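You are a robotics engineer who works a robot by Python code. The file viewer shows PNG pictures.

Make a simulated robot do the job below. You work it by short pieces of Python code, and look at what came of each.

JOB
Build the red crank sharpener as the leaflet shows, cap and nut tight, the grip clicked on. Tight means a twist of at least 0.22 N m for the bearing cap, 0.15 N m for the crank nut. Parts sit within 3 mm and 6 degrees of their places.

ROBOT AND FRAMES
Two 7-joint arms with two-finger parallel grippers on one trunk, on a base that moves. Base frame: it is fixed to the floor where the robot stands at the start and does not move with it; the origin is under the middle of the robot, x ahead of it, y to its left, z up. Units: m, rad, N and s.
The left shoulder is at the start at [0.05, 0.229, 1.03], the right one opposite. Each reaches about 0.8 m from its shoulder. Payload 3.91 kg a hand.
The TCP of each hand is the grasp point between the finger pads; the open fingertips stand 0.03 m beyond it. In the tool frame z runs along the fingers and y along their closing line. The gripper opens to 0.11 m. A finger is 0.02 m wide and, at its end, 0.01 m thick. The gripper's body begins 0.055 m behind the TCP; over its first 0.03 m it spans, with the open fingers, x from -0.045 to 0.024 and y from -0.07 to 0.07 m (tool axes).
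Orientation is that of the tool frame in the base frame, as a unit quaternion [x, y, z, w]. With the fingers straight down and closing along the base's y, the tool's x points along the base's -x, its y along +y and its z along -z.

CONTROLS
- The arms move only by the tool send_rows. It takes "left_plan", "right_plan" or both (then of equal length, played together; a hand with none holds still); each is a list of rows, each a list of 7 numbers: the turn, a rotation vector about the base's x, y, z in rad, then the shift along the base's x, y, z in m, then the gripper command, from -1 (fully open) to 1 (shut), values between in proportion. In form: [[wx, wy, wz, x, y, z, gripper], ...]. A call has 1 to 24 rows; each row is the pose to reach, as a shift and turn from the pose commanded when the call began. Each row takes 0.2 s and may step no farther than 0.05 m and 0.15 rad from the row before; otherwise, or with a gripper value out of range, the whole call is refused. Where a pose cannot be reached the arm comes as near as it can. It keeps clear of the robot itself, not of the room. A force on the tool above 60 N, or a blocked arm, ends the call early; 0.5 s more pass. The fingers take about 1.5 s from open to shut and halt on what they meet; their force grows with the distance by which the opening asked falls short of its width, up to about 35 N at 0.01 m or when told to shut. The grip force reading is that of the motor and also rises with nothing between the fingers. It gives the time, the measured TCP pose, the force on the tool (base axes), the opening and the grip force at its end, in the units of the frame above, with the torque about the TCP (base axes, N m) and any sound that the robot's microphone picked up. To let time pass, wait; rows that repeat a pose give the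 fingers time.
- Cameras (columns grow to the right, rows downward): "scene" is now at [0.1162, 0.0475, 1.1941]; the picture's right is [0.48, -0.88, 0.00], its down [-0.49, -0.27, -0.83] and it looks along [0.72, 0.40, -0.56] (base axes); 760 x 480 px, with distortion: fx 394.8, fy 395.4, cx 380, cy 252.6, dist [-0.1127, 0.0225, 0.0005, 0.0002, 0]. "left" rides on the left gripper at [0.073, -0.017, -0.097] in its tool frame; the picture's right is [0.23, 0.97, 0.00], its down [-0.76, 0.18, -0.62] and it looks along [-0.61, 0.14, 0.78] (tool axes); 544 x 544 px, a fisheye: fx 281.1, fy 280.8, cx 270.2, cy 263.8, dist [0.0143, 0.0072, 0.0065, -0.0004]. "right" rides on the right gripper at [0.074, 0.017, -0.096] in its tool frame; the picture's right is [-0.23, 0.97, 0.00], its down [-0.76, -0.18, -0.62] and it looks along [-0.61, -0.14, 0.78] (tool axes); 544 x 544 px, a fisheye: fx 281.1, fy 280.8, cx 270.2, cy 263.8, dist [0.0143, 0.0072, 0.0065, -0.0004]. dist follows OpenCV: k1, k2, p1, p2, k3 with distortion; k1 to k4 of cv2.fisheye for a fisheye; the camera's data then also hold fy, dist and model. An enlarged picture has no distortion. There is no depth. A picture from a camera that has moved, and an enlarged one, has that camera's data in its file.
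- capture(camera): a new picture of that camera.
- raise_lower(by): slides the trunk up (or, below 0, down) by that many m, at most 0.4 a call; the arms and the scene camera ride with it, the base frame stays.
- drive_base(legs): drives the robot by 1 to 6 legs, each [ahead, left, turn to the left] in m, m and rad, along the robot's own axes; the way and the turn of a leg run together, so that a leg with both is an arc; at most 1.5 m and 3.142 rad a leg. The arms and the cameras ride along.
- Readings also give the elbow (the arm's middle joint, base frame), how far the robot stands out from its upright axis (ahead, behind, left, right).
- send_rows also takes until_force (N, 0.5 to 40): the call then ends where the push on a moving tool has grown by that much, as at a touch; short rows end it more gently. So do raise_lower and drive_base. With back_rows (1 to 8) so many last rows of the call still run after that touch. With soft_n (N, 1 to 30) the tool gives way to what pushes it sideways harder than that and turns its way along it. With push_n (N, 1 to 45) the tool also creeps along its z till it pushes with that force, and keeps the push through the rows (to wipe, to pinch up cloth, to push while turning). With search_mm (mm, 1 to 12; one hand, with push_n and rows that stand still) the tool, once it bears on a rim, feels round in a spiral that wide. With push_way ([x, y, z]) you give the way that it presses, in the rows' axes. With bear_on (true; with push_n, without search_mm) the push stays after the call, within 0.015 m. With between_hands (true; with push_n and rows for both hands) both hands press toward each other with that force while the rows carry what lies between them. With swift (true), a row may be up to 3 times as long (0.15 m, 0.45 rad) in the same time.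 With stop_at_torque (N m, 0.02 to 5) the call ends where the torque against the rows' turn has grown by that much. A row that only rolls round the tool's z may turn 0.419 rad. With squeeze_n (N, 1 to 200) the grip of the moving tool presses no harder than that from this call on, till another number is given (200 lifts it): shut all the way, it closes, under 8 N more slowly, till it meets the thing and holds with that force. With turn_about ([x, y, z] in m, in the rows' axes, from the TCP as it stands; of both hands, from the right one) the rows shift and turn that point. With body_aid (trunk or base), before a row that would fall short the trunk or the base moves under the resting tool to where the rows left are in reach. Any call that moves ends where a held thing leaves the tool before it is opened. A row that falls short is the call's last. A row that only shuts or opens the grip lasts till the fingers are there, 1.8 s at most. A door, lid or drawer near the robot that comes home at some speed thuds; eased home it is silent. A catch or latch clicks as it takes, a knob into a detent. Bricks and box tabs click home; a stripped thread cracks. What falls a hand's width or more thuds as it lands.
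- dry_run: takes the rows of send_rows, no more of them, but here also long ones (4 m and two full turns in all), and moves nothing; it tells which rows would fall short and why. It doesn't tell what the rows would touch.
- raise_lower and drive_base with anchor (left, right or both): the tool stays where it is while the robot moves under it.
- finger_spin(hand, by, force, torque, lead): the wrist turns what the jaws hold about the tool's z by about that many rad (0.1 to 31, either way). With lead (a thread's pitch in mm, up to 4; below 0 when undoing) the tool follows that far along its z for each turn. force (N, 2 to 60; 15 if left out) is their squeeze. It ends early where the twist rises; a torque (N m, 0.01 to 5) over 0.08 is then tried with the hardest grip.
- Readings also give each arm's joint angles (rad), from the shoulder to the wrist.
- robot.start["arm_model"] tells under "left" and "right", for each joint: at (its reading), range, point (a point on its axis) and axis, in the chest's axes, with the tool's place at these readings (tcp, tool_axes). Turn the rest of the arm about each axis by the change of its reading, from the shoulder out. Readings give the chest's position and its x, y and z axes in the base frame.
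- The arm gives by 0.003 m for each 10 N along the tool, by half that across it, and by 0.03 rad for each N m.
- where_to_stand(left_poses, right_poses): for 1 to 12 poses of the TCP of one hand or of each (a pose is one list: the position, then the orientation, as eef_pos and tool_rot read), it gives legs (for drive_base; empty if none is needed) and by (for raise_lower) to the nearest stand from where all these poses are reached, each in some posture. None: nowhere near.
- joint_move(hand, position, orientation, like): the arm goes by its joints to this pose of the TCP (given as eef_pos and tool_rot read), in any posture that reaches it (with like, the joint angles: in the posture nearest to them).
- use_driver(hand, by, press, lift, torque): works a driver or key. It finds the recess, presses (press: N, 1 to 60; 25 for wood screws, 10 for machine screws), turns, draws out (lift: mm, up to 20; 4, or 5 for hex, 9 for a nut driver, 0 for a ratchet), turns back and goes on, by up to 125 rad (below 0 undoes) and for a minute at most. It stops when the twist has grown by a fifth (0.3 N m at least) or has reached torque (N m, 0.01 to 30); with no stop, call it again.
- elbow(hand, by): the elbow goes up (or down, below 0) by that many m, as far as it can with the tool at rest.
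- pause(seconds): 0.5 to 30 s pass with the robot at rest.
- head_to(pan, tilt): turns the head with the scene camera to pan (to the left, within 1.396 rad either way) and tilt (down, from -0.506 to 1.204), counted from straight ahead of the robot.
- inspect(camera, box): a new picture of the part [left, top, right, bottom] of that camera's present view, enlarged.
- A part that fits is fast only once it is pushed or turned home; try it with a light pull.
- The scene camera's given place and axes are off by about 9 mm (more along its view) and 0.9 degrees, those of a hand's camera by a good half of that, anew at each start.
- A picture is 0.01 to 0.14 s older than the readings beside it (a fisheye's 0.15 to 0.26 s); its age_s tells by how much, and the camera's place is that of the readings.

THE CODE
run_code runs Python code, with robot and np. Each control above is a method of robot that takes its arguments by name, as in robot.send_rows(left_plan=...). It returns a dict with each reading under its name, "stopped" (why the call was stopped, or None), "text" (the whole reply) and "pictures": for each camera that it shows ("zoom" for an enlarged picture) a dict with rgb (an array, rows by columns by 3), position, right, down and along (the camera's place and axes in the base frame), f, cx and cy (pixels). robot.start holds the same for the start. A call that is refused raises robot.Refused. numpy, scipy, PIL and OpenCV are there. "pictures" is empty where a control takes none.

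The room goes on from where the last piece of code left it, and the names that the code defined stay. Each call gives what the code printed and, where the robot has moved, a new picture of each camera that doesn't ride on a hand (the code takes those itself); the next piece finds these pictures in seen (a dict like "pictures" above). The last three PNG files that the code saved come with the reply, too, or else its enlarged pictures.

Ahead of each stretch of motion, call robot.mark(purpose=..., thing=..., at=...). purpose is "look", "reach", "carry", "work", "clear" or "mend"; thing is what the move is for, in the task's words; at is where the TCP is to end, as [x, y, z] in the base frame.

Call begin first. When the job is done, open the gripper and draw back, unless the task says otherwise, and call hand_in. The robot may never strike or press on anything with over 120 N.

Request:
begin()

```text
The code runs in /workdir/runs/start0.
clock: 0.0
left_eef_pos: [0.4584, 0.147, 1.0033]
left_tool_rot: [0.0, 1.0, 0.0, -0.001]
left_ft_force: [0.1, 0.4, -0.2]
left_moment: [-0.03, 0.01, 0.01]
left_gripper_width: 0.1101
left_gripper_force: 0.1
left_joint angles: [1.663, 0.565, -1.173, 1.634, 1.686, -2.011, 1.11]
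left_elbow: [0.3208, 0.38, 1.0621]
right_eef_pos: [0.39, -0.1483, 0.9977]
right_tool_rot: [-0.001, 1.0, 0.001, 0.0]
right_ft_force: [0.4, -0.7, -0.3]
right_moment: [-0.01, -0.02, -0.02]
right_gripper_width: 0.1102
right_gripper_force: 0.0
right_joint angles: [1.639, 0.66, -1.121, 1.92, -1.335, 2.011, -1.817]
right_elbow: [0.3046, -0.4051, 1.0546]
trunk travel left (down, up): [-0.25, 0.253]
robot x, y, heading: [-0.0005, 0.0007, -0.006]
stands out: [0.504, 0.295, 0.45, 0.473]
chest position: [-0.0009, -0.0001, 1.03]
chest axes: [[1.0, 0.0, 0.0], [0.0, 1.0, 0.0], [0.0, 0.0, 1.0]]
head pan, tilt: [0.501, 0.599]
at 0 s; pictures: scene
```

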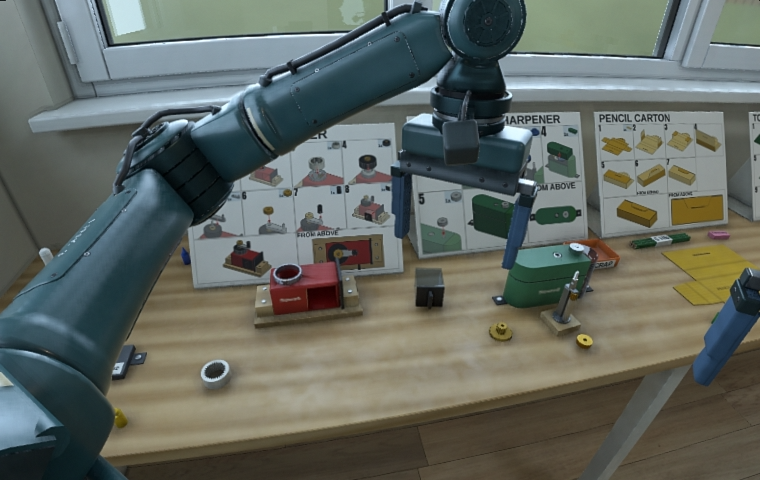

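```python
import numpy as np, cv2
from PIL import Image
def save(p,name): Image.fromarray(p['rgb']).save(name)
print(robot.start.keys())
for k,v in robot.start.items():
    if k not in('pictures','text'): print(k,v)
r=robot.capture(camera='left'); save(r['pictures']['left'],'l.png'); print({k:v for k,v in r['pictures']['left'].items() if k!='rgb'})
r=robot.capture(camera='right'); save(r['pictures']['right'],'r.png')
r=robot.inspect(camera='scene',box=[180,110,420,300]); save(r['pictures']['zoom'],'z.png');print({k:v for k,v in r['pictures']['zoom'].items() if k!='rgb'}, r['pictures']['zoom']['rgb'].shape)
```

```text
dict_keys(['stopped', 'text', 'clock', 'left_eef_pos', 'left_tool_rot', 'left_ft_force', 'left_moment', 'left_gripper_width', 'left_gripper_force', 'left_joint angles', 'left_elbow', 'right_eef_pos', 'right_tool_rot', 'right_ft_force', 'right_moment', 'right_gripper_width', 'right_gripper_force', 'right_joint angles', 'right_elbow', 'trunk travel left (down, up)', 'robot x, y, heading', 'stands out', 'chest position', 'chest axes', 'head pan, tilt', 'pictures', 'arm_model'])
stopped None
clock 0.0
left_eef_pos [0.4584, 0.147, 1.0033]
left_tool_rot [0.0, 1.0, 0.0, -0.001]
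left_ft_force [0.1, 0.4, -0.2]
left_moment [-0.03, 0.01, 0.01]
left_gripper_width 0.1101
left_gripper_force 0.1
left_joint angles [1.663, 0.565, -1.173, 1.634, 1.686, -2.011, 1.11]
left_elbow [0.3208, 0.38, 1.0621]
right_eef_pos [0.39, -0.1483, 0.9977]
right_tool_rot [-0.001, 1.0, 0.001, 0.0]
right_ft_force [0.4, -0.7, -0.3]
right_moment [-0.01, -0.02, -0.02]
right_gripper_width 0.1102
right_gripper_force 0.0
right_joint angles [1.639, 0.66, -1.121, 1.92, -1.335, 2.011, -1.817]
right_elbow [0.3046, -0.4051, 1.0546]
trunk travel left (down, up) [-0.25, 0.253]
robot x, y, heading [-0.0005, 0.0007, -0.006]
stands out [0.504, 0.295, 0.45, 0.473]
chest position [-0.0009, -0.0001, 1.03]
chest axes [[1.0, 0.0, 0.0], [0.0, 1.0, 0.0], [0.0, 0.0, 1.0]]
head pan, tilt [0.501, 0.599]
arm_model {'left': {'at': [1.66278, 0.56514, -1.17321, 1.63345, 1.68669, -2.0101, 1.1102], 'range': [[-1.15192, 2.96706], [-0.40143, 2.56563], [-2.56563, 2.56563], [0.03491, 2.51327], [-2.86234, 2.86234], [-2.00713, 2.00713], [-3.00197, 3.00197]], 'point': [[0.05, 0.1646, 0.0], [0.05, 0.229, 0.0], [0.1282, 0.2788, 0.0072], [0.3198, 0.3795, 0.0327], [0.3758, 0.3113, 0.0756], [0.4579, 0.146, 0.1623], [0.4579, 0.146, 0.1073]], 'axis': [[0.0, -1.0, 0.0], [-0.0919, 0.0, 0.9958], [-0.8409, -0.5356, -0.0776], [0.2912, -0.3269, -0.8991], [-0.4025, 0.8107, -0.4252], [-0.8957, -0.4447, 0.0002], [0.0002, 0.0, 1.0]], 'slides': [False, False, False, False, False, False, False], 'tcp': [0.4579, 0.146, -0.0277], 'tool_axes': [[-1.0, -0.0002, 0.0002], [-0.0002, 1.0, 0.0], [-0.0002, 0.0, -1.0]]}, 'right': {'at': [1.63852, 0.66008, -1.12015, 1.91969, -1.33483, 2.00992, -1.81689], 'range': [[-1.15192, 2.96706], [-0.40143, 2.56563], [-2.56563, 2.56563], [0.03491, 2.51327], [-2.86234, 2.86234], [-2.00713, 2.00713], [-3.00197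, 3.00197]], 'point': [[0.05, -0.1646, 0.0], [0.05, -0.229, 0.0], [0.1233, -0.286, 0.005], [0.3047, -0.4049, 0.026], [0.3443, -0.3273, 0.0711], [0.3893, -0.1482, 0.1578], [0.3893, -0.1482, 0.1028]], 'axis': [[0.0, -1.0, 0.0], [0.0677, 0.0, -0.9977], [0.7881, -0.6132, 0.0535], [-0.3274, -0.344, 0.88], [0.2205, 0.8778, 0.4252], [-0.9699, 0.2436, 0.0], [0.0, 0.0, -1.0]], 'slides': [False, False, False, False, False, False, False], 'tcp': [0.3893, -0.1482, -0.0322], 'tool_axes': [[-1.0, 0.0, 0.0], [0.0, 1.0, 0.0], [0.0, 0.0, -1.0]]}}
{'position': array([0.3852, 0.1303, 1.0997]), 'right': array([-2.275e-01,  9.738e-01,  5.000e-04]), 'down': array([0.7624, 0.1778, 0.6221]), 'along': array([ 0.6057,  0.142 , -0.7829]), 'f': 281.1, 'cx': 270.2, 'cy': 263.8, 'fy': 280.8, 'dist': array([ 0.0143,  0.0072,  0.0065, -0.0004]), 'model': 'fisheye', 'age_s': 0.174}
{'position': array([0.1162, 0.0475, 1.1941]), 'right': array([ 0.4803, -0.8771,  0.    ]), 'down': array([-0.4938, -0.2704, -0.8264]), 'along': array([ 0.7249,  0.397 , -0.563 ]), 'f': 955.9, 'cx': 584.1, 'cy': 360.8, 'age_s': 0.028} (479, 760, 3)
at 0 s; pictures: l.png, r.png, z.png
```

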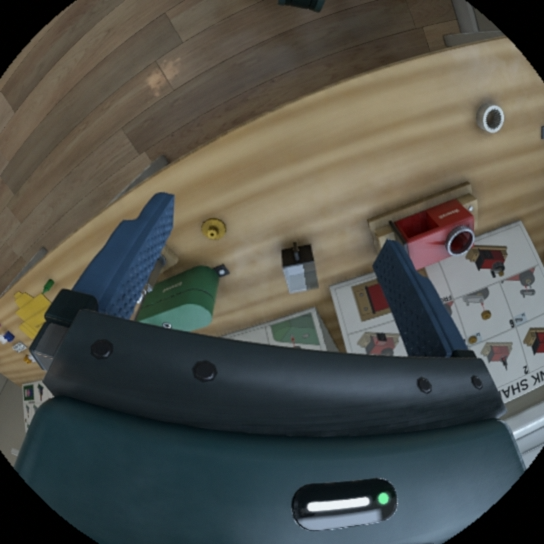

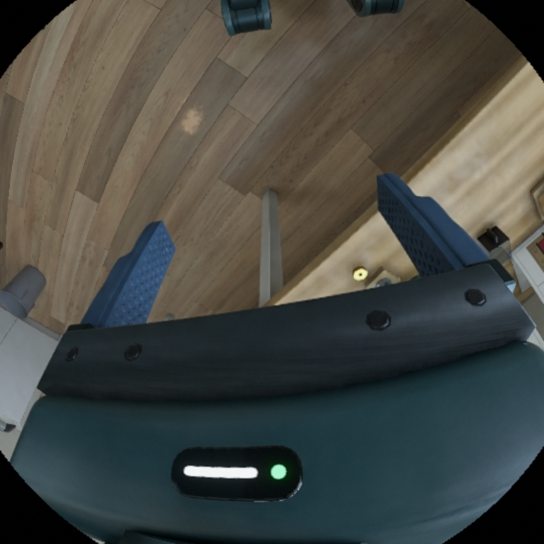

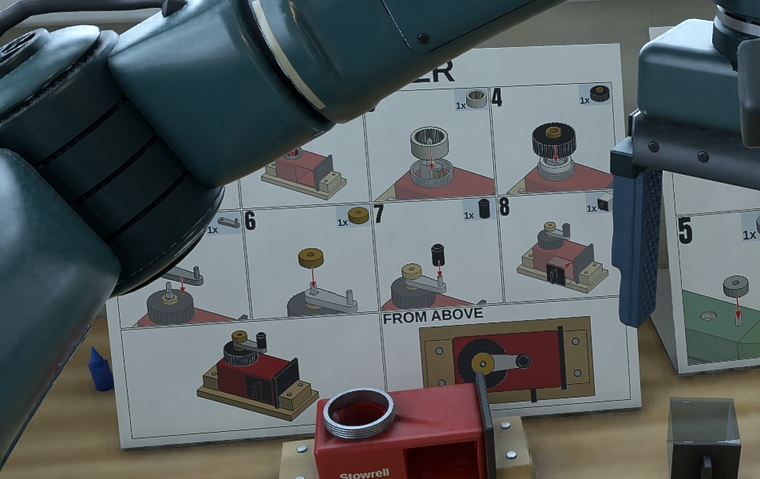

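```python
def zoom(cam,box,name=None):
    r=robot.inspect(camera=cam,box=[int(b) for b in box]); p=r['pictures']['zoom']
    if name: save(p,name)
    return p
p=zoom('scene',[285,125,405,205],'a.png')
p=zoom('scene',[185,190,305,270],'b.png')
p=zoom('scene',[285,190,405,280],'c.png')
```

```text
at 0 s; pictures: a.png, b.png, c.png
```

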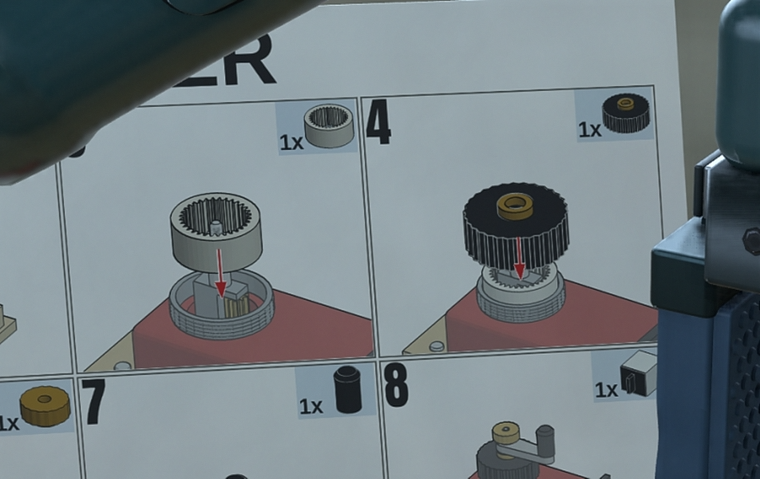

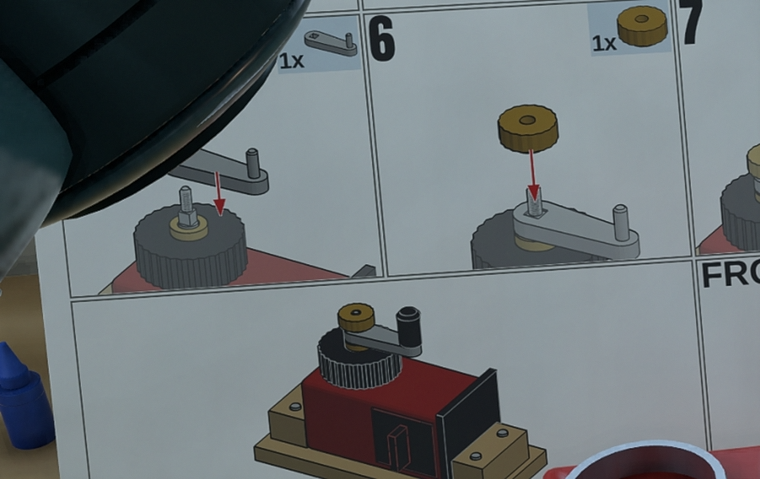

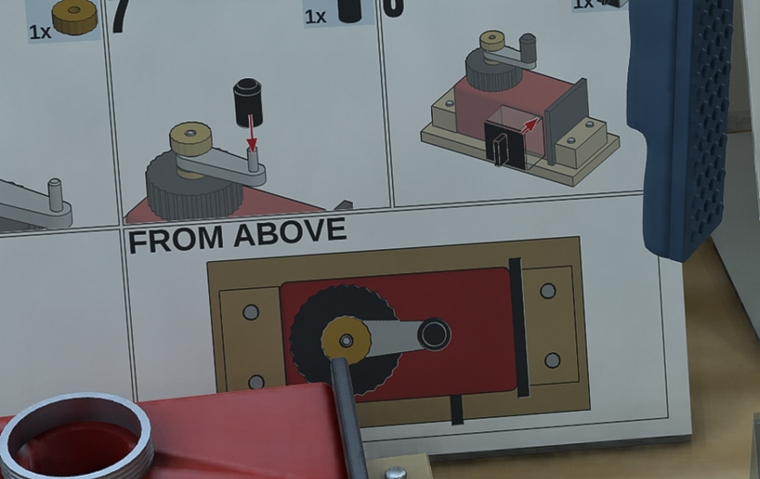

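```python
p=zoom('scene',[240,240,380,335],'a.png')
p=zoom('scene',[470,240,630,360],'b.png')
p=zoom('scene',[80,320,260,440],'c.png')
```

```text
at 0 s; pictures: a.png, b.png, c.png
```

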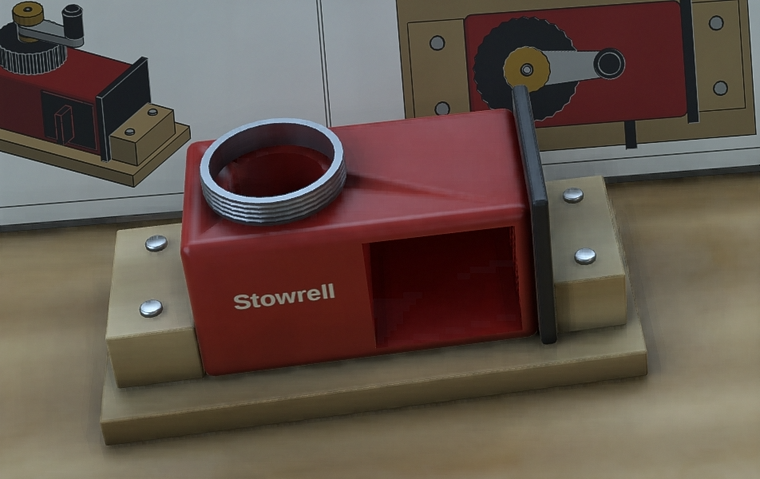

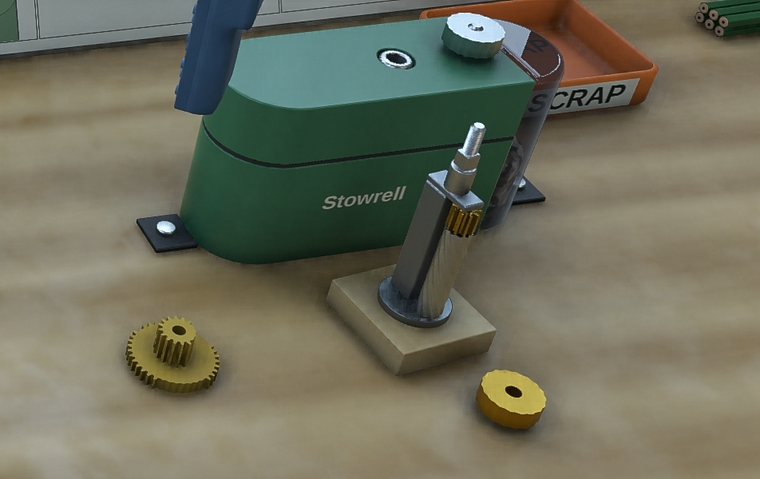

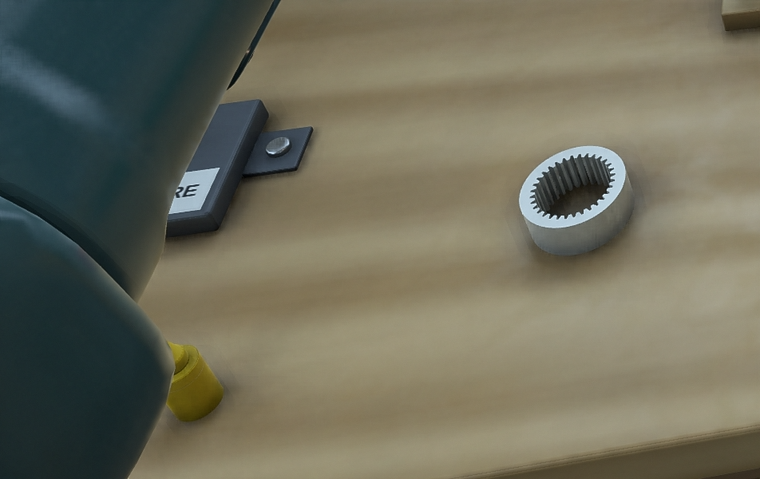

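```python
p=zoom('left',[400,210,544,400],'a.png'); Image.fromarray(p['rgb'][::-1,::-1]).save('a.png')
p=zoom('left',[400,40,544,220],'b.png'); Image.fromarray(p['rgb'][::-1,::-1]).save('b.png')
p=zoom('scene',[0,200,200,480],'c.png')
```

```text
at 0 s; pictures: a.png, b.png, c.png
```

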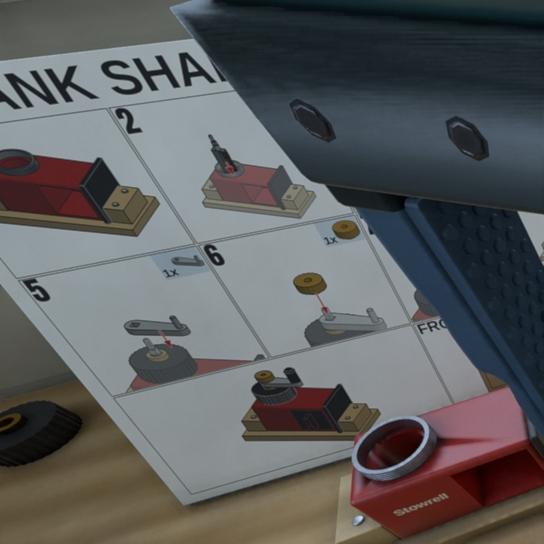

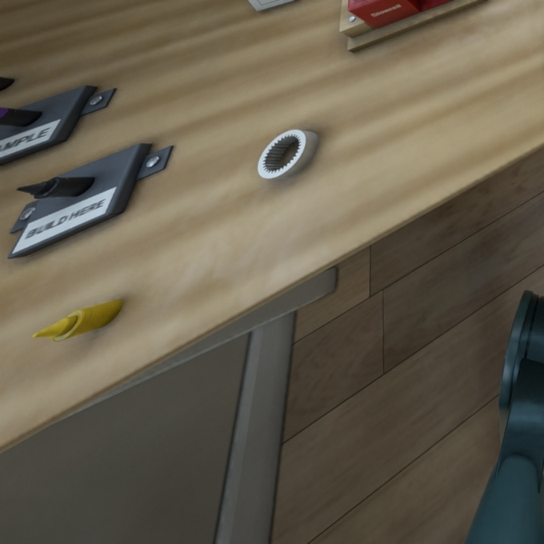

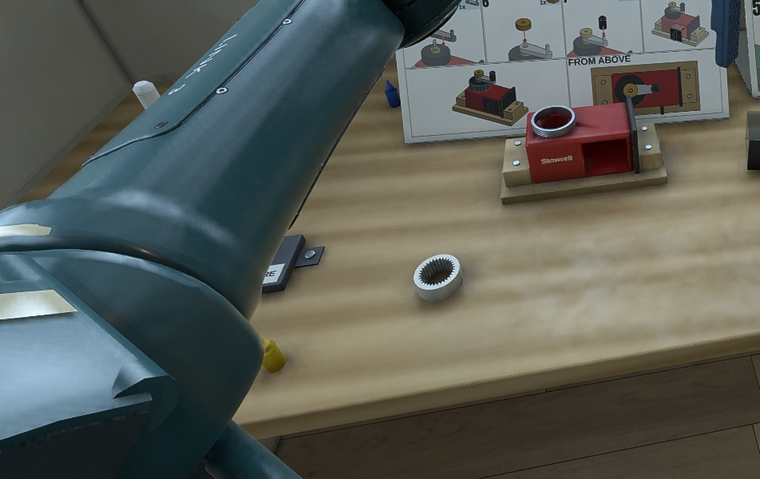

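```python
from scipy.spatial.transform import Rotation as Rot
np.set_printoptions(precision=4,suppress=True)
def axes(p):
    M=np.array([p['right'],p['down'],p['along']],float).T
    U,S,Vt=np.linalg.svd(M); return U@Vt
def ray(p,u,v):
    f=p['f']; fy=p.get('fy',f)
    K=np.array([[f,0,p['cx']],[0,fy,p['cy']],[0,0,1.]])
    pt=np.array([[[u,v]]],float)
    if 'dist' in p and p['dist'] is not None:
        d=np.array(p['dist'],float)
        if p.get('model')=='fisheye': x=cv2.fisheye.undistortPoints(pt,K,d)[0,0]
        else: x=cv2.undistortPoints(pt,K,d)[0,0]
    else: x=np.array([(u-p['cx'])/f,(v-p['cy'])/fy])
    d=axes(p)@np.array([x[0],x[1],1.]); return np.array(p['position'],float),d/np.linalg.norm(d)
def onz(p,u,v,z):
    o,d=ray(p,u,v); return o+d*(z-o[2])/d[2]
def proj(p,X):
    X=np.atleast_2d(np.array(X,float)); c=(X-np.array(p['position']))@axes(p)
    f=p['f']; fy=p.get('fy',f)
    K=np.array([[f,0,p['cx']],[0,fy,p['cy']],[0,0,1.]])
    if 'dist' in p and p['dist'] is not None:
        d=np.array(p['dist'],float)
        if p.get('model')=='fisheye': return cv2.fisheye.projectPoints(c[None],np.zeros(3),np.zeros(3),K,d)[0].reshape(-1,2)
        return cv2.projectPoints(c,np.zeros(3),np.zeros(3),K,d)[0].reshape(-1,2)
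    return np.c_[c[:,0]/c[:,2]*f+p['cx'],c[:,1]/c[:,2]*fy+p['cy']]
def tri(*rs):
    A=np.zeros((3,3));b=np.zeros(3)
    for o,d in rs:
        P=np.eye(3)-np.outer(d,d);A+=P;b+=P@o
    X=np.linalg.solve(A,b); return X,[float(np.linalg.norm(np.cross(X-o,d))) for o,d in rs]
S0=robot.capture(camera='scene')['pictures']['scene']
L0=robot.capture(camera='left')['pictures']['left']
R0=robot.capture(camera='right')['pictures']['right']
print('ring',tri(ray(S0,215,371),ray(L0,491,118)))
print('neck',tri(ray(S0,287,272),ray(L0,461,241)))
print('gear',tri(ray(S0,501.5,326),ray(L0,213,233)))
print('nut',tri(ray(S0,585,339),ray(R0,360,274)))
for uv in [(130,458),(400,425),(690,362)]: print('edge',onz(S0,*uv,0.75))
p=zoom('scene',[380,230,500,320],'a.png')
p=zoom('scene',[600,200,760,340],'b.png')
p=zoom('left',[90,180,340,340],'c.png'); Image.fromarray(p['rgb'][::-1,::-1]).save('c.png')
```

```text
ring (array([0.3258, 0.4478, 0.7294]), [0.005717684179001971, 0.0057176841790020656])
neck (array([0.5095, 0.4477, 0.7949]), [0.006544504050971567, 0.006544504050971502])
gear (array([0.644 , 0.0951, 0.7099]), [0.0012997364235826819, 0.001299736423582801])
nut (array([ 0.6798, -0.0413,  0.7074]), [0.0013833653035399851, 0.0013833653035400686])
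edge [0.1679 0.4133 0.75  ]
edge [0.3689 0.1578 0.75  ]
edge [ 0.6563 -0.1877  0.75  ]
at 0 s; pictures: a.png, b.png, c.png
```

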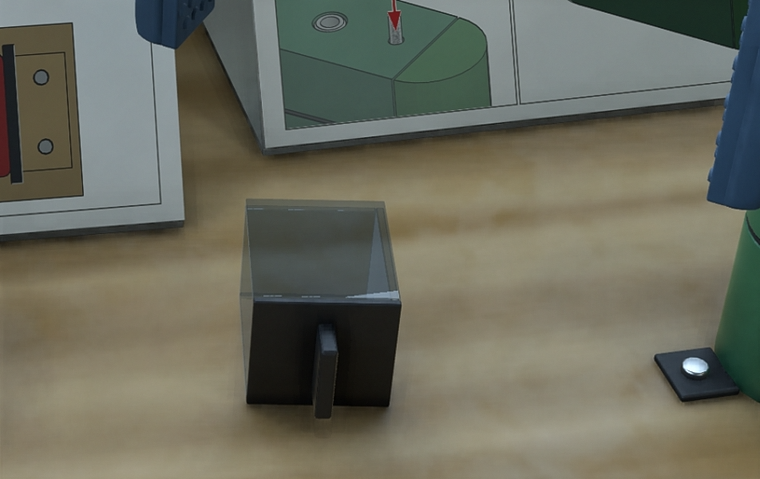

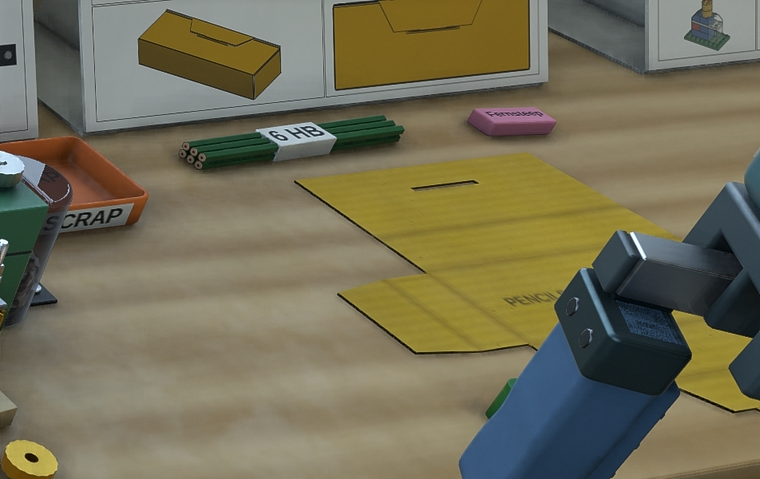

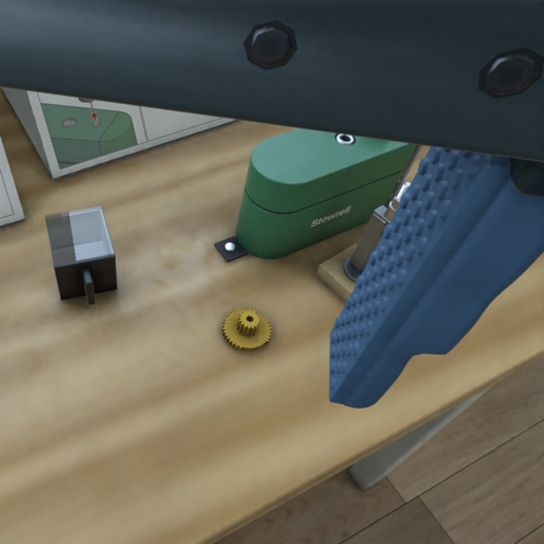

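```python
p=zoom('left',[470,120,544,300],'a.png'); Image.fromarray(p['rgb'][::-1,::-1]).save('a.png'); print({k:v for k,v in p.items() if k!='rgb'})
p=zoom('left',[0,220,140,400],'b.png'); Image.fromarray(p['rgb'][::-1,::-1]).save('b.png')
p=zoom('right',[330,130,544,330],'c.png'); Image.fromarray(p['rgb'][::-1,::-1]).save('c.png')
```

```text
{'position': array([0.3852, 0.1303, 1.0997]), 'right': array([-0.2275,  0.9738,  0.0005]), 'down': array([0.7624, 0.1778, 0.6221]), 'along': array([ 0.6057,  0.142 , -0.7829]), 'f': 530.3, 'cx': -377.7, 'cy': 444.4, 'age_s': 0.174}
at 0 s; pictures: a.png, b.png, c.png
```

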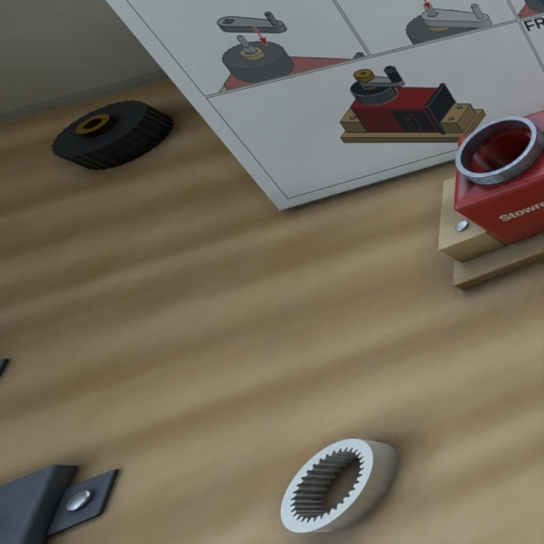

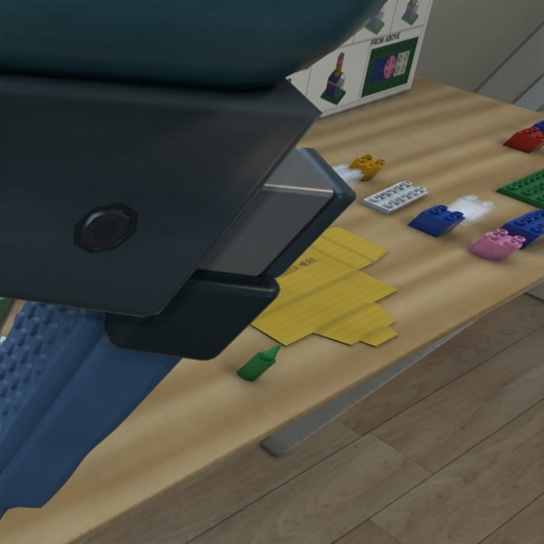

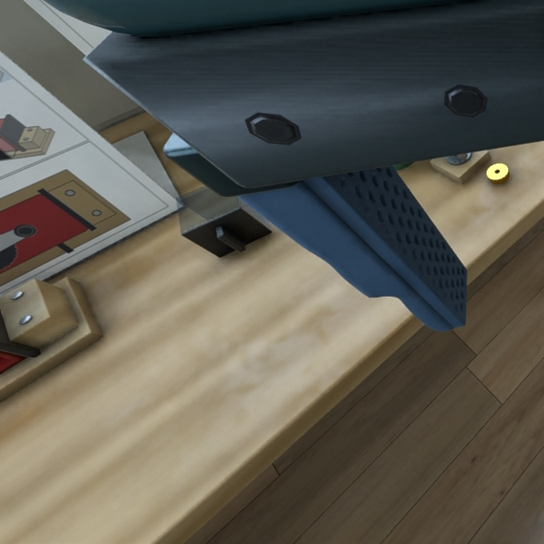

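```python
print('wheel',onz(R0,247,30,0.07),onz(R0,378,12,0.07),onz(L0,305,6,0.07))
print('legfoot',onz(R0,270,192,0.0),onz(L0,160,162,0.0))
E=[onz(S0,*uv,0.70) for uv in [(130,457),(400,424),(690,361)]]
print(E); d=E[2]-E[0]; th=np.arctan2(d[0],-d[1]); print(np.degrees(th))
n=np.array([np.cos(th),np.sin(th),0]); t=np.array([-np.sin(th),np.cos(th),0])
def nt(X): return np.array([X@n,X@t,X[2]])
print('edge',[nt(e) for e in E])
for nm,uv,z in [('neck',(287,272),.785),('ring',(215,371),.72),('nut',(585,339),.71),('cutter',(561,318),.715),('drawer',(430,300),.70),('leafL',(194,288),.70),('leafR',(403,272),.70)]:
    X=onz(S0,*uv,z); print(nm,X,nt(X))
p=zoom('left',[470,120,544,300])
X=onz(p,543-95,543-123,0.72); print('cap',X,nt(X))
print('leg',nt(onz(R0,270,192,0.0)), nt(onz(L0,450,40,0.0)))
p=zoom('right',[180,0,440,120],'a.png')
p=zoom('left',[380,0,544,120],'b.png')
```

```text
wheel [ 0.1483 -0.1683  0.07  ] [0.1525 0.2746 0.07  ] [0.1224 0.1846 0.07  ]
legfoot [ 0.7878 -0.2414  0.    ] [ 0.8113 -0.2421  0.    ]
[array([0.1746, 0.4557, 0.7   ]), array([0.3987, 0.1709, 0.7   ]), array([ 0.7197, -0.2144,  0.7   ])]
39.12472542179536
edge [array([0.423 , 0.2434, 0.7   ]), array([ 0.4171, -0.119 ,  0.7   ]), array([ 0.423 , -0.6204,  0.7   ])]
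neck [0.5137 0.4483 0.785 ] [0.6814 0.0237 0.785 ]
ring [0.3281 0.4483 0.72  ] [0.5374 0.1407 0.72  ]
nut [ 0.6787 -0.0405  0.71  ] [ 0.501  -0.4597  0.71  ]
cutter [0.7069 0.0053 0.715 ] [ 0.5518 -0.442   0.715 ]
drawer [0.6581 0.2362 0.7   ] [ 0.6596 -0.232   0.7   ]
leafL [0.462  0.6635 0.7   ] [0.7771 0.2232 0.7   ]
leafR [0.7127 0.3197 0.7   ] [ 0.7546 -0.2017  0.7   ]
cap [0.4865 0.9031 0.72  ] [0.9473 0.3936 0.72  ]
leg [ 0.4589 -0.6844  0.    ] [0.4791 0.5818 0.    ]
at 0 s; pictures: a.png, b.png
```

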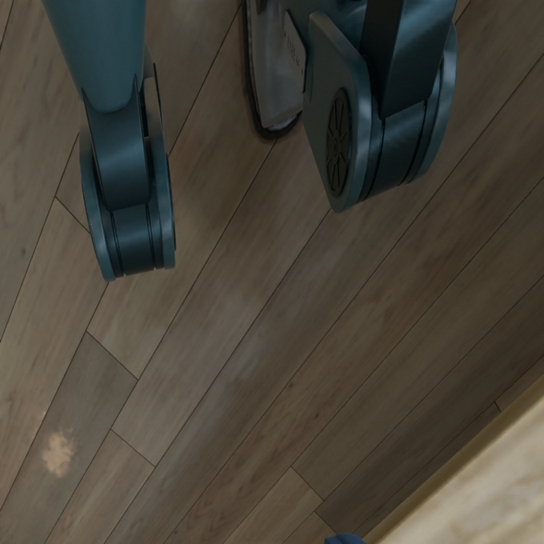

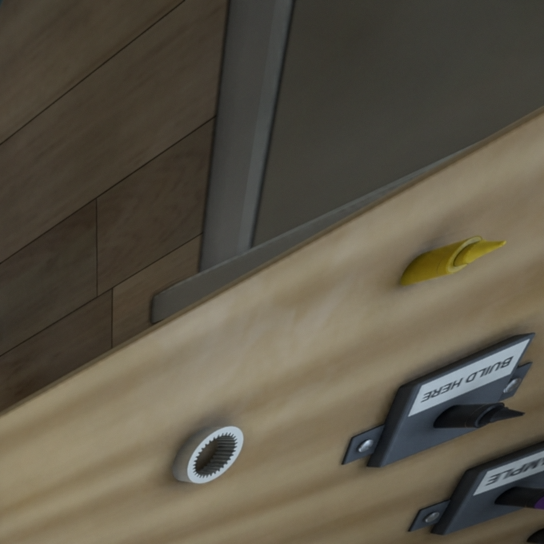

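```python
def W(nn,tt,z): return n*nn+t*tt+np.array([0,0,z])
def Rdown(yaw,tilt=0.0):
    # fingers down, tool -x points along heading yaw; tilt>0 leans the fingers toward the heading
    return Rot.from_euler('z',yaw)*Rot.from_euler('y',-tilt)*Rot.from_quat([0,1,0,0])
def pose(X,R): return [float(a) for a in X]+[float(a) for a in R.as_quat()]
print(Rdown(0,0.3).as_matrix())
Rn=Rdown(th)
for L,Rr in [([pose(W(.68,.024,.82),Rn),pose(W(.68,.024,.92),Rn),pose(W(.537,.14,.72),Rn)],[pose(W(.68,.024,.82),Rn),pose(W(.68,.024,.95),Rn),pose(W(.55,-.44,.8),Rn),pose(W(.50,-.46,.72),Rn)]),
             ([pose(W(.947,.39,.73),Rn)],None),([pose(W(.947,.39,.73),Rdown(th,.5))],None),([pose(W(.947,.39,.73),Rn),pose(W(.68,.024,.85),Rn)],None)]:
    kw={'left_poses':L}
    if Rr: kw['right_poses']=Rr
    r=robot.where_to_stand(**kw); print(r['text'])
```

```text
[[-0.9553  0.      0.2955]
 [ 0.      1.      0.    ]
 [-0.2955  0.     -0.9553]]
legs: [[0.15, 0.225, 0.0], [0.0, 0.0, 0.524]]
by: -0.1
legs: [[0.0, 0.375, 0.0], [0.0, 0.0, -0.524]]
by: -0.2
legs: [[0.075, 0.225, 0.0]]
by: -0.1
legs: [[0.0, 0.375, 0.0], [0.0, 0.0, -0.524]]
by: -0.2
at 0 s; pictures: scene
```

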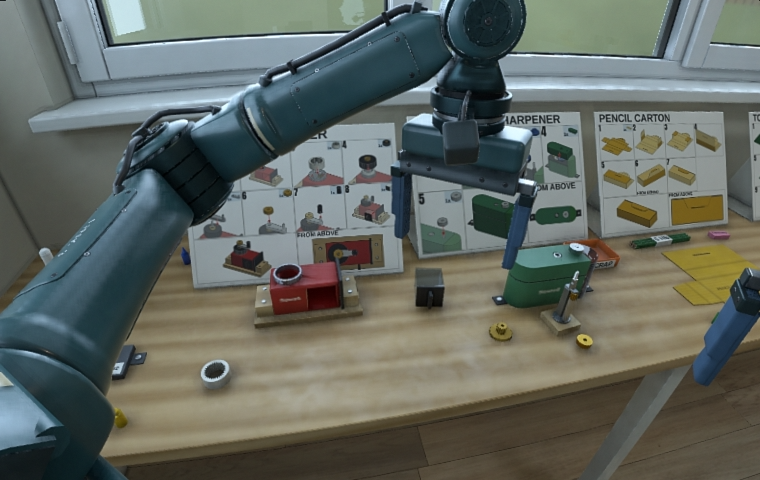

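```python
state={}
def upd(r):
    global last
    last=r
    for k,v in r.items():
        if k not in('pictures','text'): state[k]=v
    return r
upd(robot.start)
def brief(r,h=None):
    print('stopped:',r['stopped'],'clock',r.get('clock'))
    for hh in ([h] if h else ['left','right']):
        print(hh,'pos',r.get(hh+'_eef_pos'),'nt',nt(np.array(r[hh+'_eef_pos'])) if hh+'_eef_pos' in r else None,'rot',r.get(hh+'_tool_rot'),'F',r.get(hh+'_ft_force'),'M',r.get(hh+'_moment'),'w',r.get(hh+'_gripper_width'),'gf',r.get(hh+'_gripper_force'),'q',r.get(hh+'_joint angles'),'elb',r.get(hh+'_elbow'))
def leg_to(nn,tt,head):
    x,y,h=state['robot x, y, heading']; D=W(nn,tt,0)[:2]-np.array([x,y]); dth=head-h
    a=h+dth/2; s=np.sinc(dth/2/np.pi)
    return [float((D[0]*np.cos(a)+D[1]*np.sin(a))/s),float((-D[0]*np.sin(a)+D[1]*np.cos(a))/s),float(dth)]
lg=leg_to(0.21,-0.06,th); print(lg)
robot.mark(purpose='reach',thing='cutter unit and red sharpener body',at=[float(a) for a in W(0.60,-0.21,1.0)])
r=upd(robot.drive_base(legs=[lg])); print(r['text'])
x,y,h=state['robot x, y, heading']; print(nt(np.array([x,y,0])),h-th)
```

```text
[0.22253913703344608, 0.013878527923948109, 0.6888552775490563]
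clock: 2.1
left_eef_pos: [0.4586, 0.4908, 1.0028]
left_tool_rot: [-0.34, 0.94, -0.001, 0.0]
left_ft_force: [0.0, 0.5, -0.3]
left_moment: [-0.03, -0.01, 0.02]
left_gripper_width: 0.1101
left_gripper_force: 0.0
left_joint angles: [1.662, 0.565, -1.173, 1.634, 1.688, -2.009, 1.11]
left_elbow: [0.2003, 0.584, 1.0631]
right_eef_pos: [0.5935, 0.222, 0.9968]
right_tool_rot: [-0.339, 0.941, -0.001, 0.0]
right_ft_force: [0.2, 0.6, -0.6]
right_moment: [-0.05, 0.02, 0.02]
right_gripper_width: 0.1102
right_gripper_force: 0.1
right_joint angles: [1.639, 0.66, -1.121, 1.918, -1.333, 2.011, -1.817]
right_elbow: [0.6932, -0.0319, 1.0552]
trunk travel left (down, up): [-0.25, 0.253]
robot x, y, heading: [0.1993, 0.0851, 0.696]
stands out: [0.504, 0.295, 0.451, 0.473]
chest position: [0.1996, 0.0871, 1.0295]
chest axes: [[0.7693, 0.6389, -0.0009], [-0.6389, 0.7693, -0.0003], [0.0005, 0.0008, 1.0]]
head pan, tilt: [0.501, 0.599]
[ 0.2083 -0.0597  0.    ] 0.013144722450943669
at 2 s; pictures: scene
```

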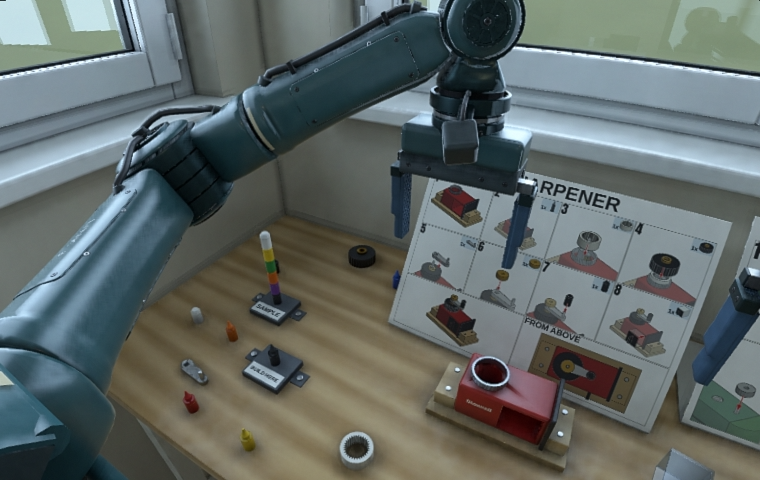

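```python
S1=robot.capture(camera='scene')['pictures']['scene']
L1=robot.capture(camera='left')['pictures']['left']; R1=robot.capture(camera='right')['pictures']['right']
print({k:v for k,v in S1.items() if k!='rgb'})
za=zoom('scene',[235,215,415,325],'a.png')
zb=zoom('scene',[160,335,260,420],'b.png')
zc=zoom('scene',[410,170,570,310],'c.png')
```

```text
{'position': array([0.2587, 0.1976, 1.1939]), 'right': array([ 0.9299, -0.3678, -0.0002]), 'down': array([-0.2076, -0.5244, -0.8258]), 'along': array([ 0.3036,  0.7679, -0.564 ]), 'f': 394.8, 'cx': 380.0, 'cy': 252.6, 'fy': 395.4, 'dist': array([-0.1127,  0.0225,  0.0005,  0.0002,  0.    ]), 'model': 'radial', 'age_s': 0.022}
at 2 s; pictures: a.png, b.png, c.png
```

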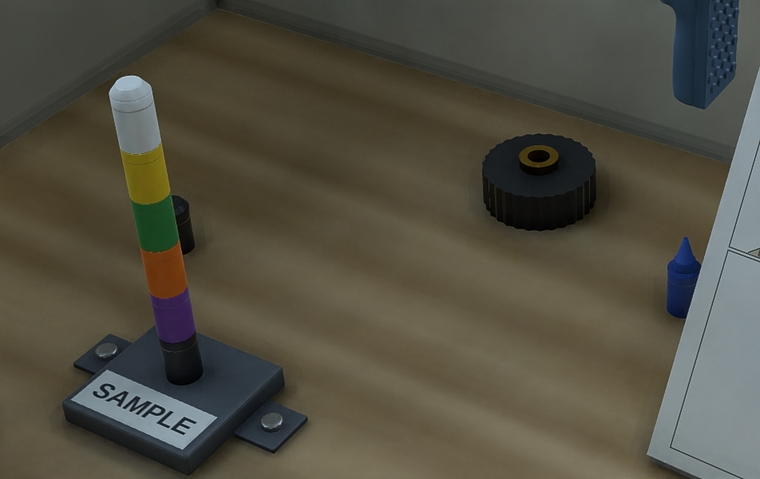

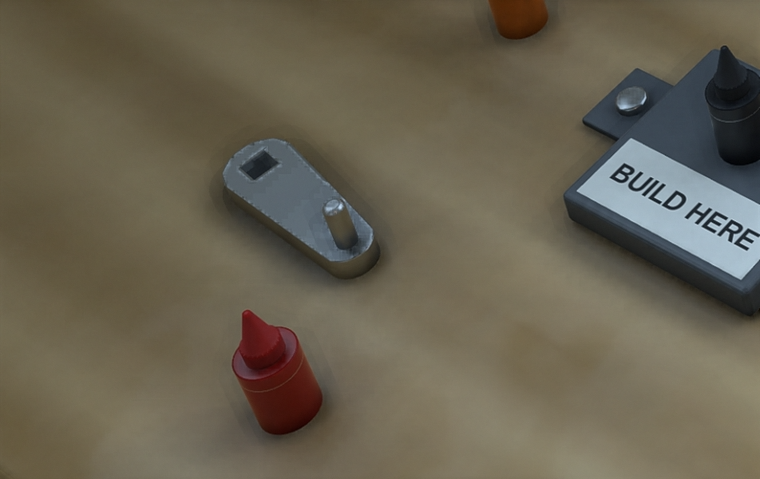

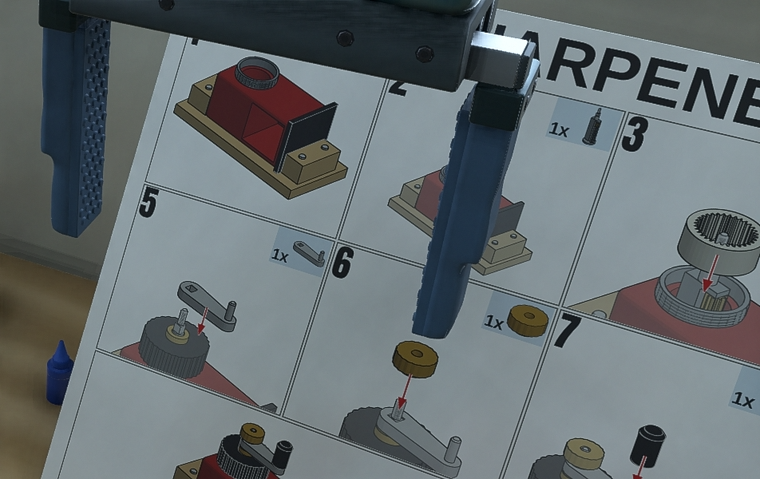

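```python
save(L1,'a.png'); save(R1,'b.png')
zd=zoom('scene',[415,335,585,475],'c.png')
```

```text
at 2 s; pictures: a.png, b.png, c.png
```

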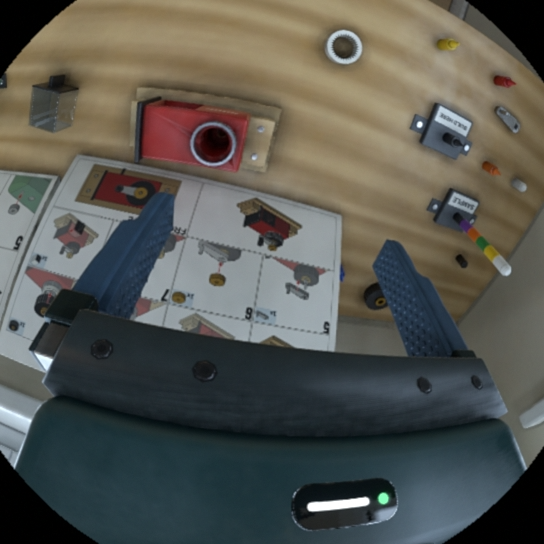

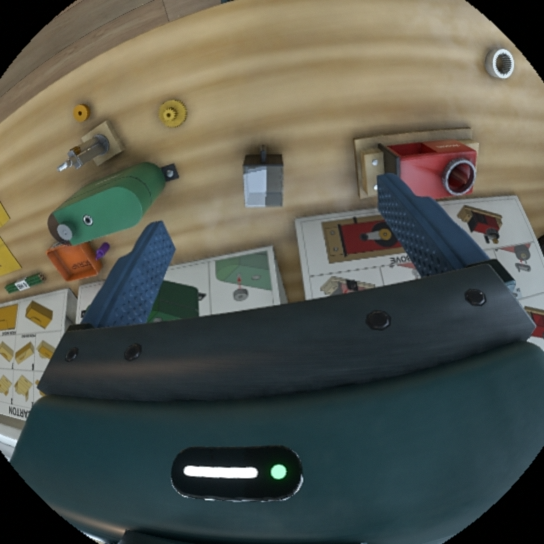

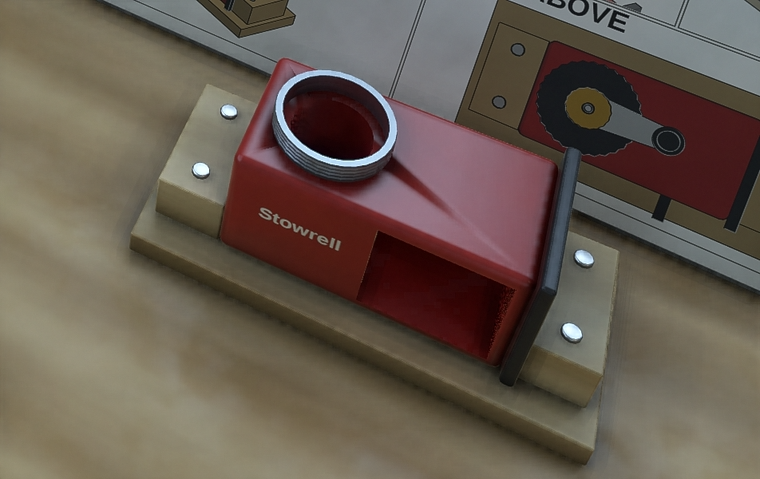

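```python
zl_neck=zoom('left',[168,98,258,188],'a.png')
zr_cut=zoom('right',[45,90,135,180],'b.png')
zl_grip=zoom('left',[420,220,510,310],'c.png')
for z in (zl_neck,zr_cut,zl_grip): print({k:v for k,v in z.items() if k!='rgb'})
```

```text
{'position': array([0.4126, 0.432 , 1.0998]), 'right': array([-0.7979,  0.6029, -0.0014]), 'down': array([0.4712, 0.625 , 0.6224]), 'along': array([ 0.3761,  0.4958, -0.7827]), 'f': 1288.7, 'cx': 577.7, 'cy': 900.2, 'age_s': 0.168}
{'position': array([0.5261, 0.1882, 1.0947]), 'right': array([-0.4456,  0.8952, -0.0007]), 'down': array([0.7011, 0.3494, 0.6216]), 'along': array([ 0.5567,  0.2766, -0.7833]), 'f': 823.7, 'cx': 985.4, 'cy': 789.6, 'age_s': 0.201}
{'position': array([0.4126, 0.432 , 1.0998]), 'right': array([-0.7979,  0.6029, -0.0014]), 'down': array([0.4712, 0.625 , 0.6224]), 'along': array([ 0.3761,  0.4958, -0.7827]), 'f': 1004.6, 'cx': -589.5, 'cy': 265.9, 'age_s': 0.168}
at 2 s; pictures: a.png, b.png, c.png
```

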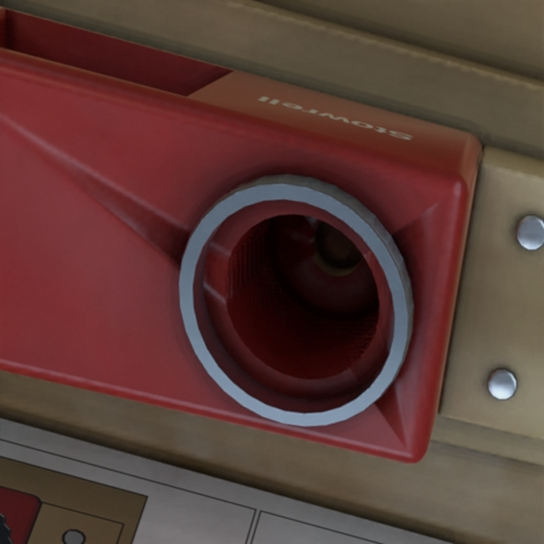

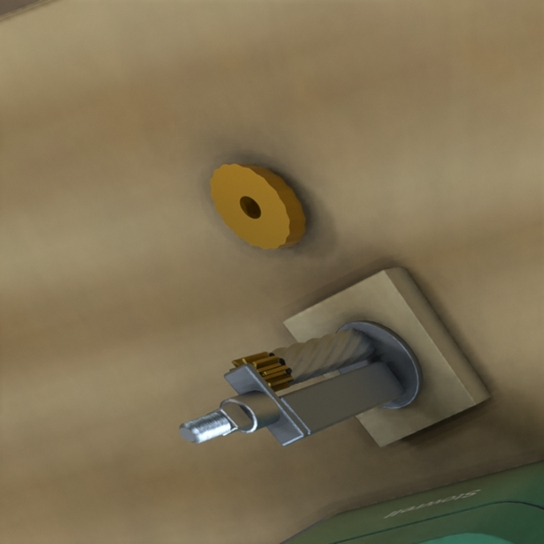

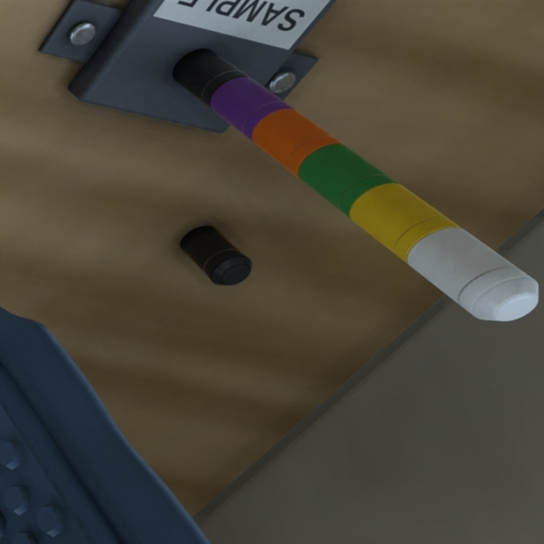

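```python
import pickle,os
def campic(cam): return robot.capture(camera=cam)['pictures'][cam]
def zoomat(cam,X,half=None,px=None,base=None,name=None):
    base=base or campic(cam); H,Wd=base['rgb'].shape[:2]
    u,v=proj(base,X)[0]
    if px is None:
        dist=np.linalg.norm(np.array(X)-base['position']); px=half/dist*base['f']
    pw=px*(Wd/H)
    b=[max(0,u-pw),max(0,v-px),min(Wd,u+pw),min(H,v+px)]
    p=zoom(cam,[round(a) for a in b],name); p['cam']=cam
    p['tcp']=None if cam=='scene' else (np.array(state[cam+'_eef_pos']),np.array(state[cam+'_tool_rot']))
    return p
p=zoom('scene',[550,215,680,295],'a.png')
p=zoom('scene',[520,325,650,415],'b.png')
p=zoom('left',[170,300,260,390]); Image.fromarray(p['rgb'][::-1,::-1]).save('c.png')
```

```text
at 2 s; pictures: a.png, b.png, c.png
```

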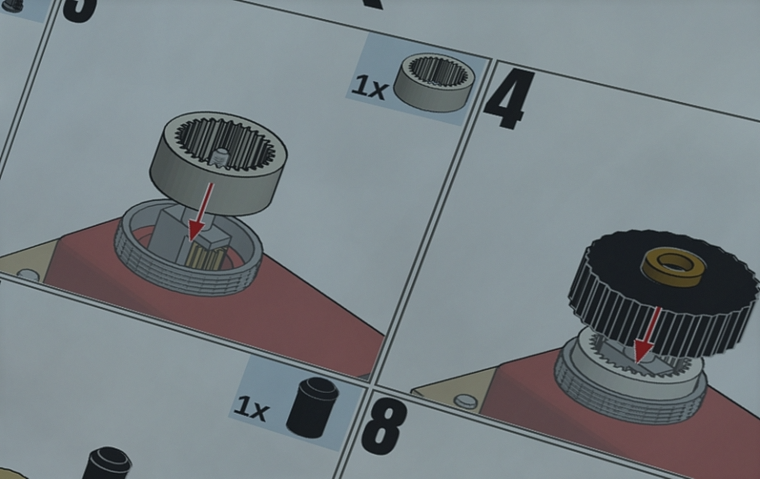

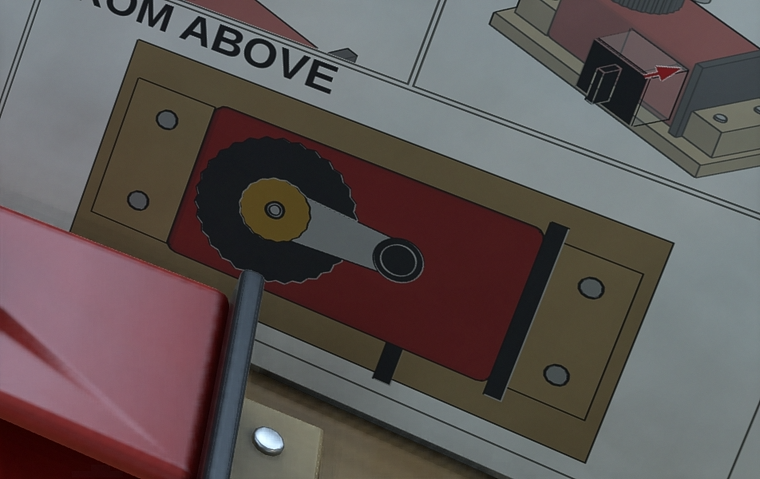

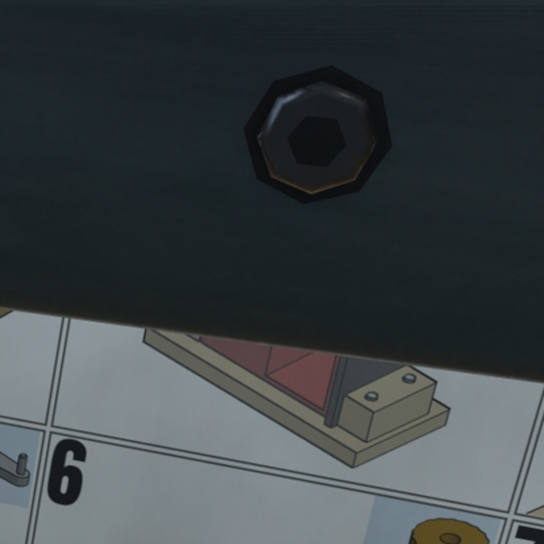

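```python
views={}
C0=W(.675,-.02,.75)
views['s1_body']=zoomat('scene',C0,half=.075,name='a.png')
views['l1_body']=zoomat('left',C0,half=.11,name='b.png')
views['r1_body']=zoomat('right',C0,half=.10,name='c.png')
```

```text
at 2 s; pictures: a.png, b.png, c.png
```

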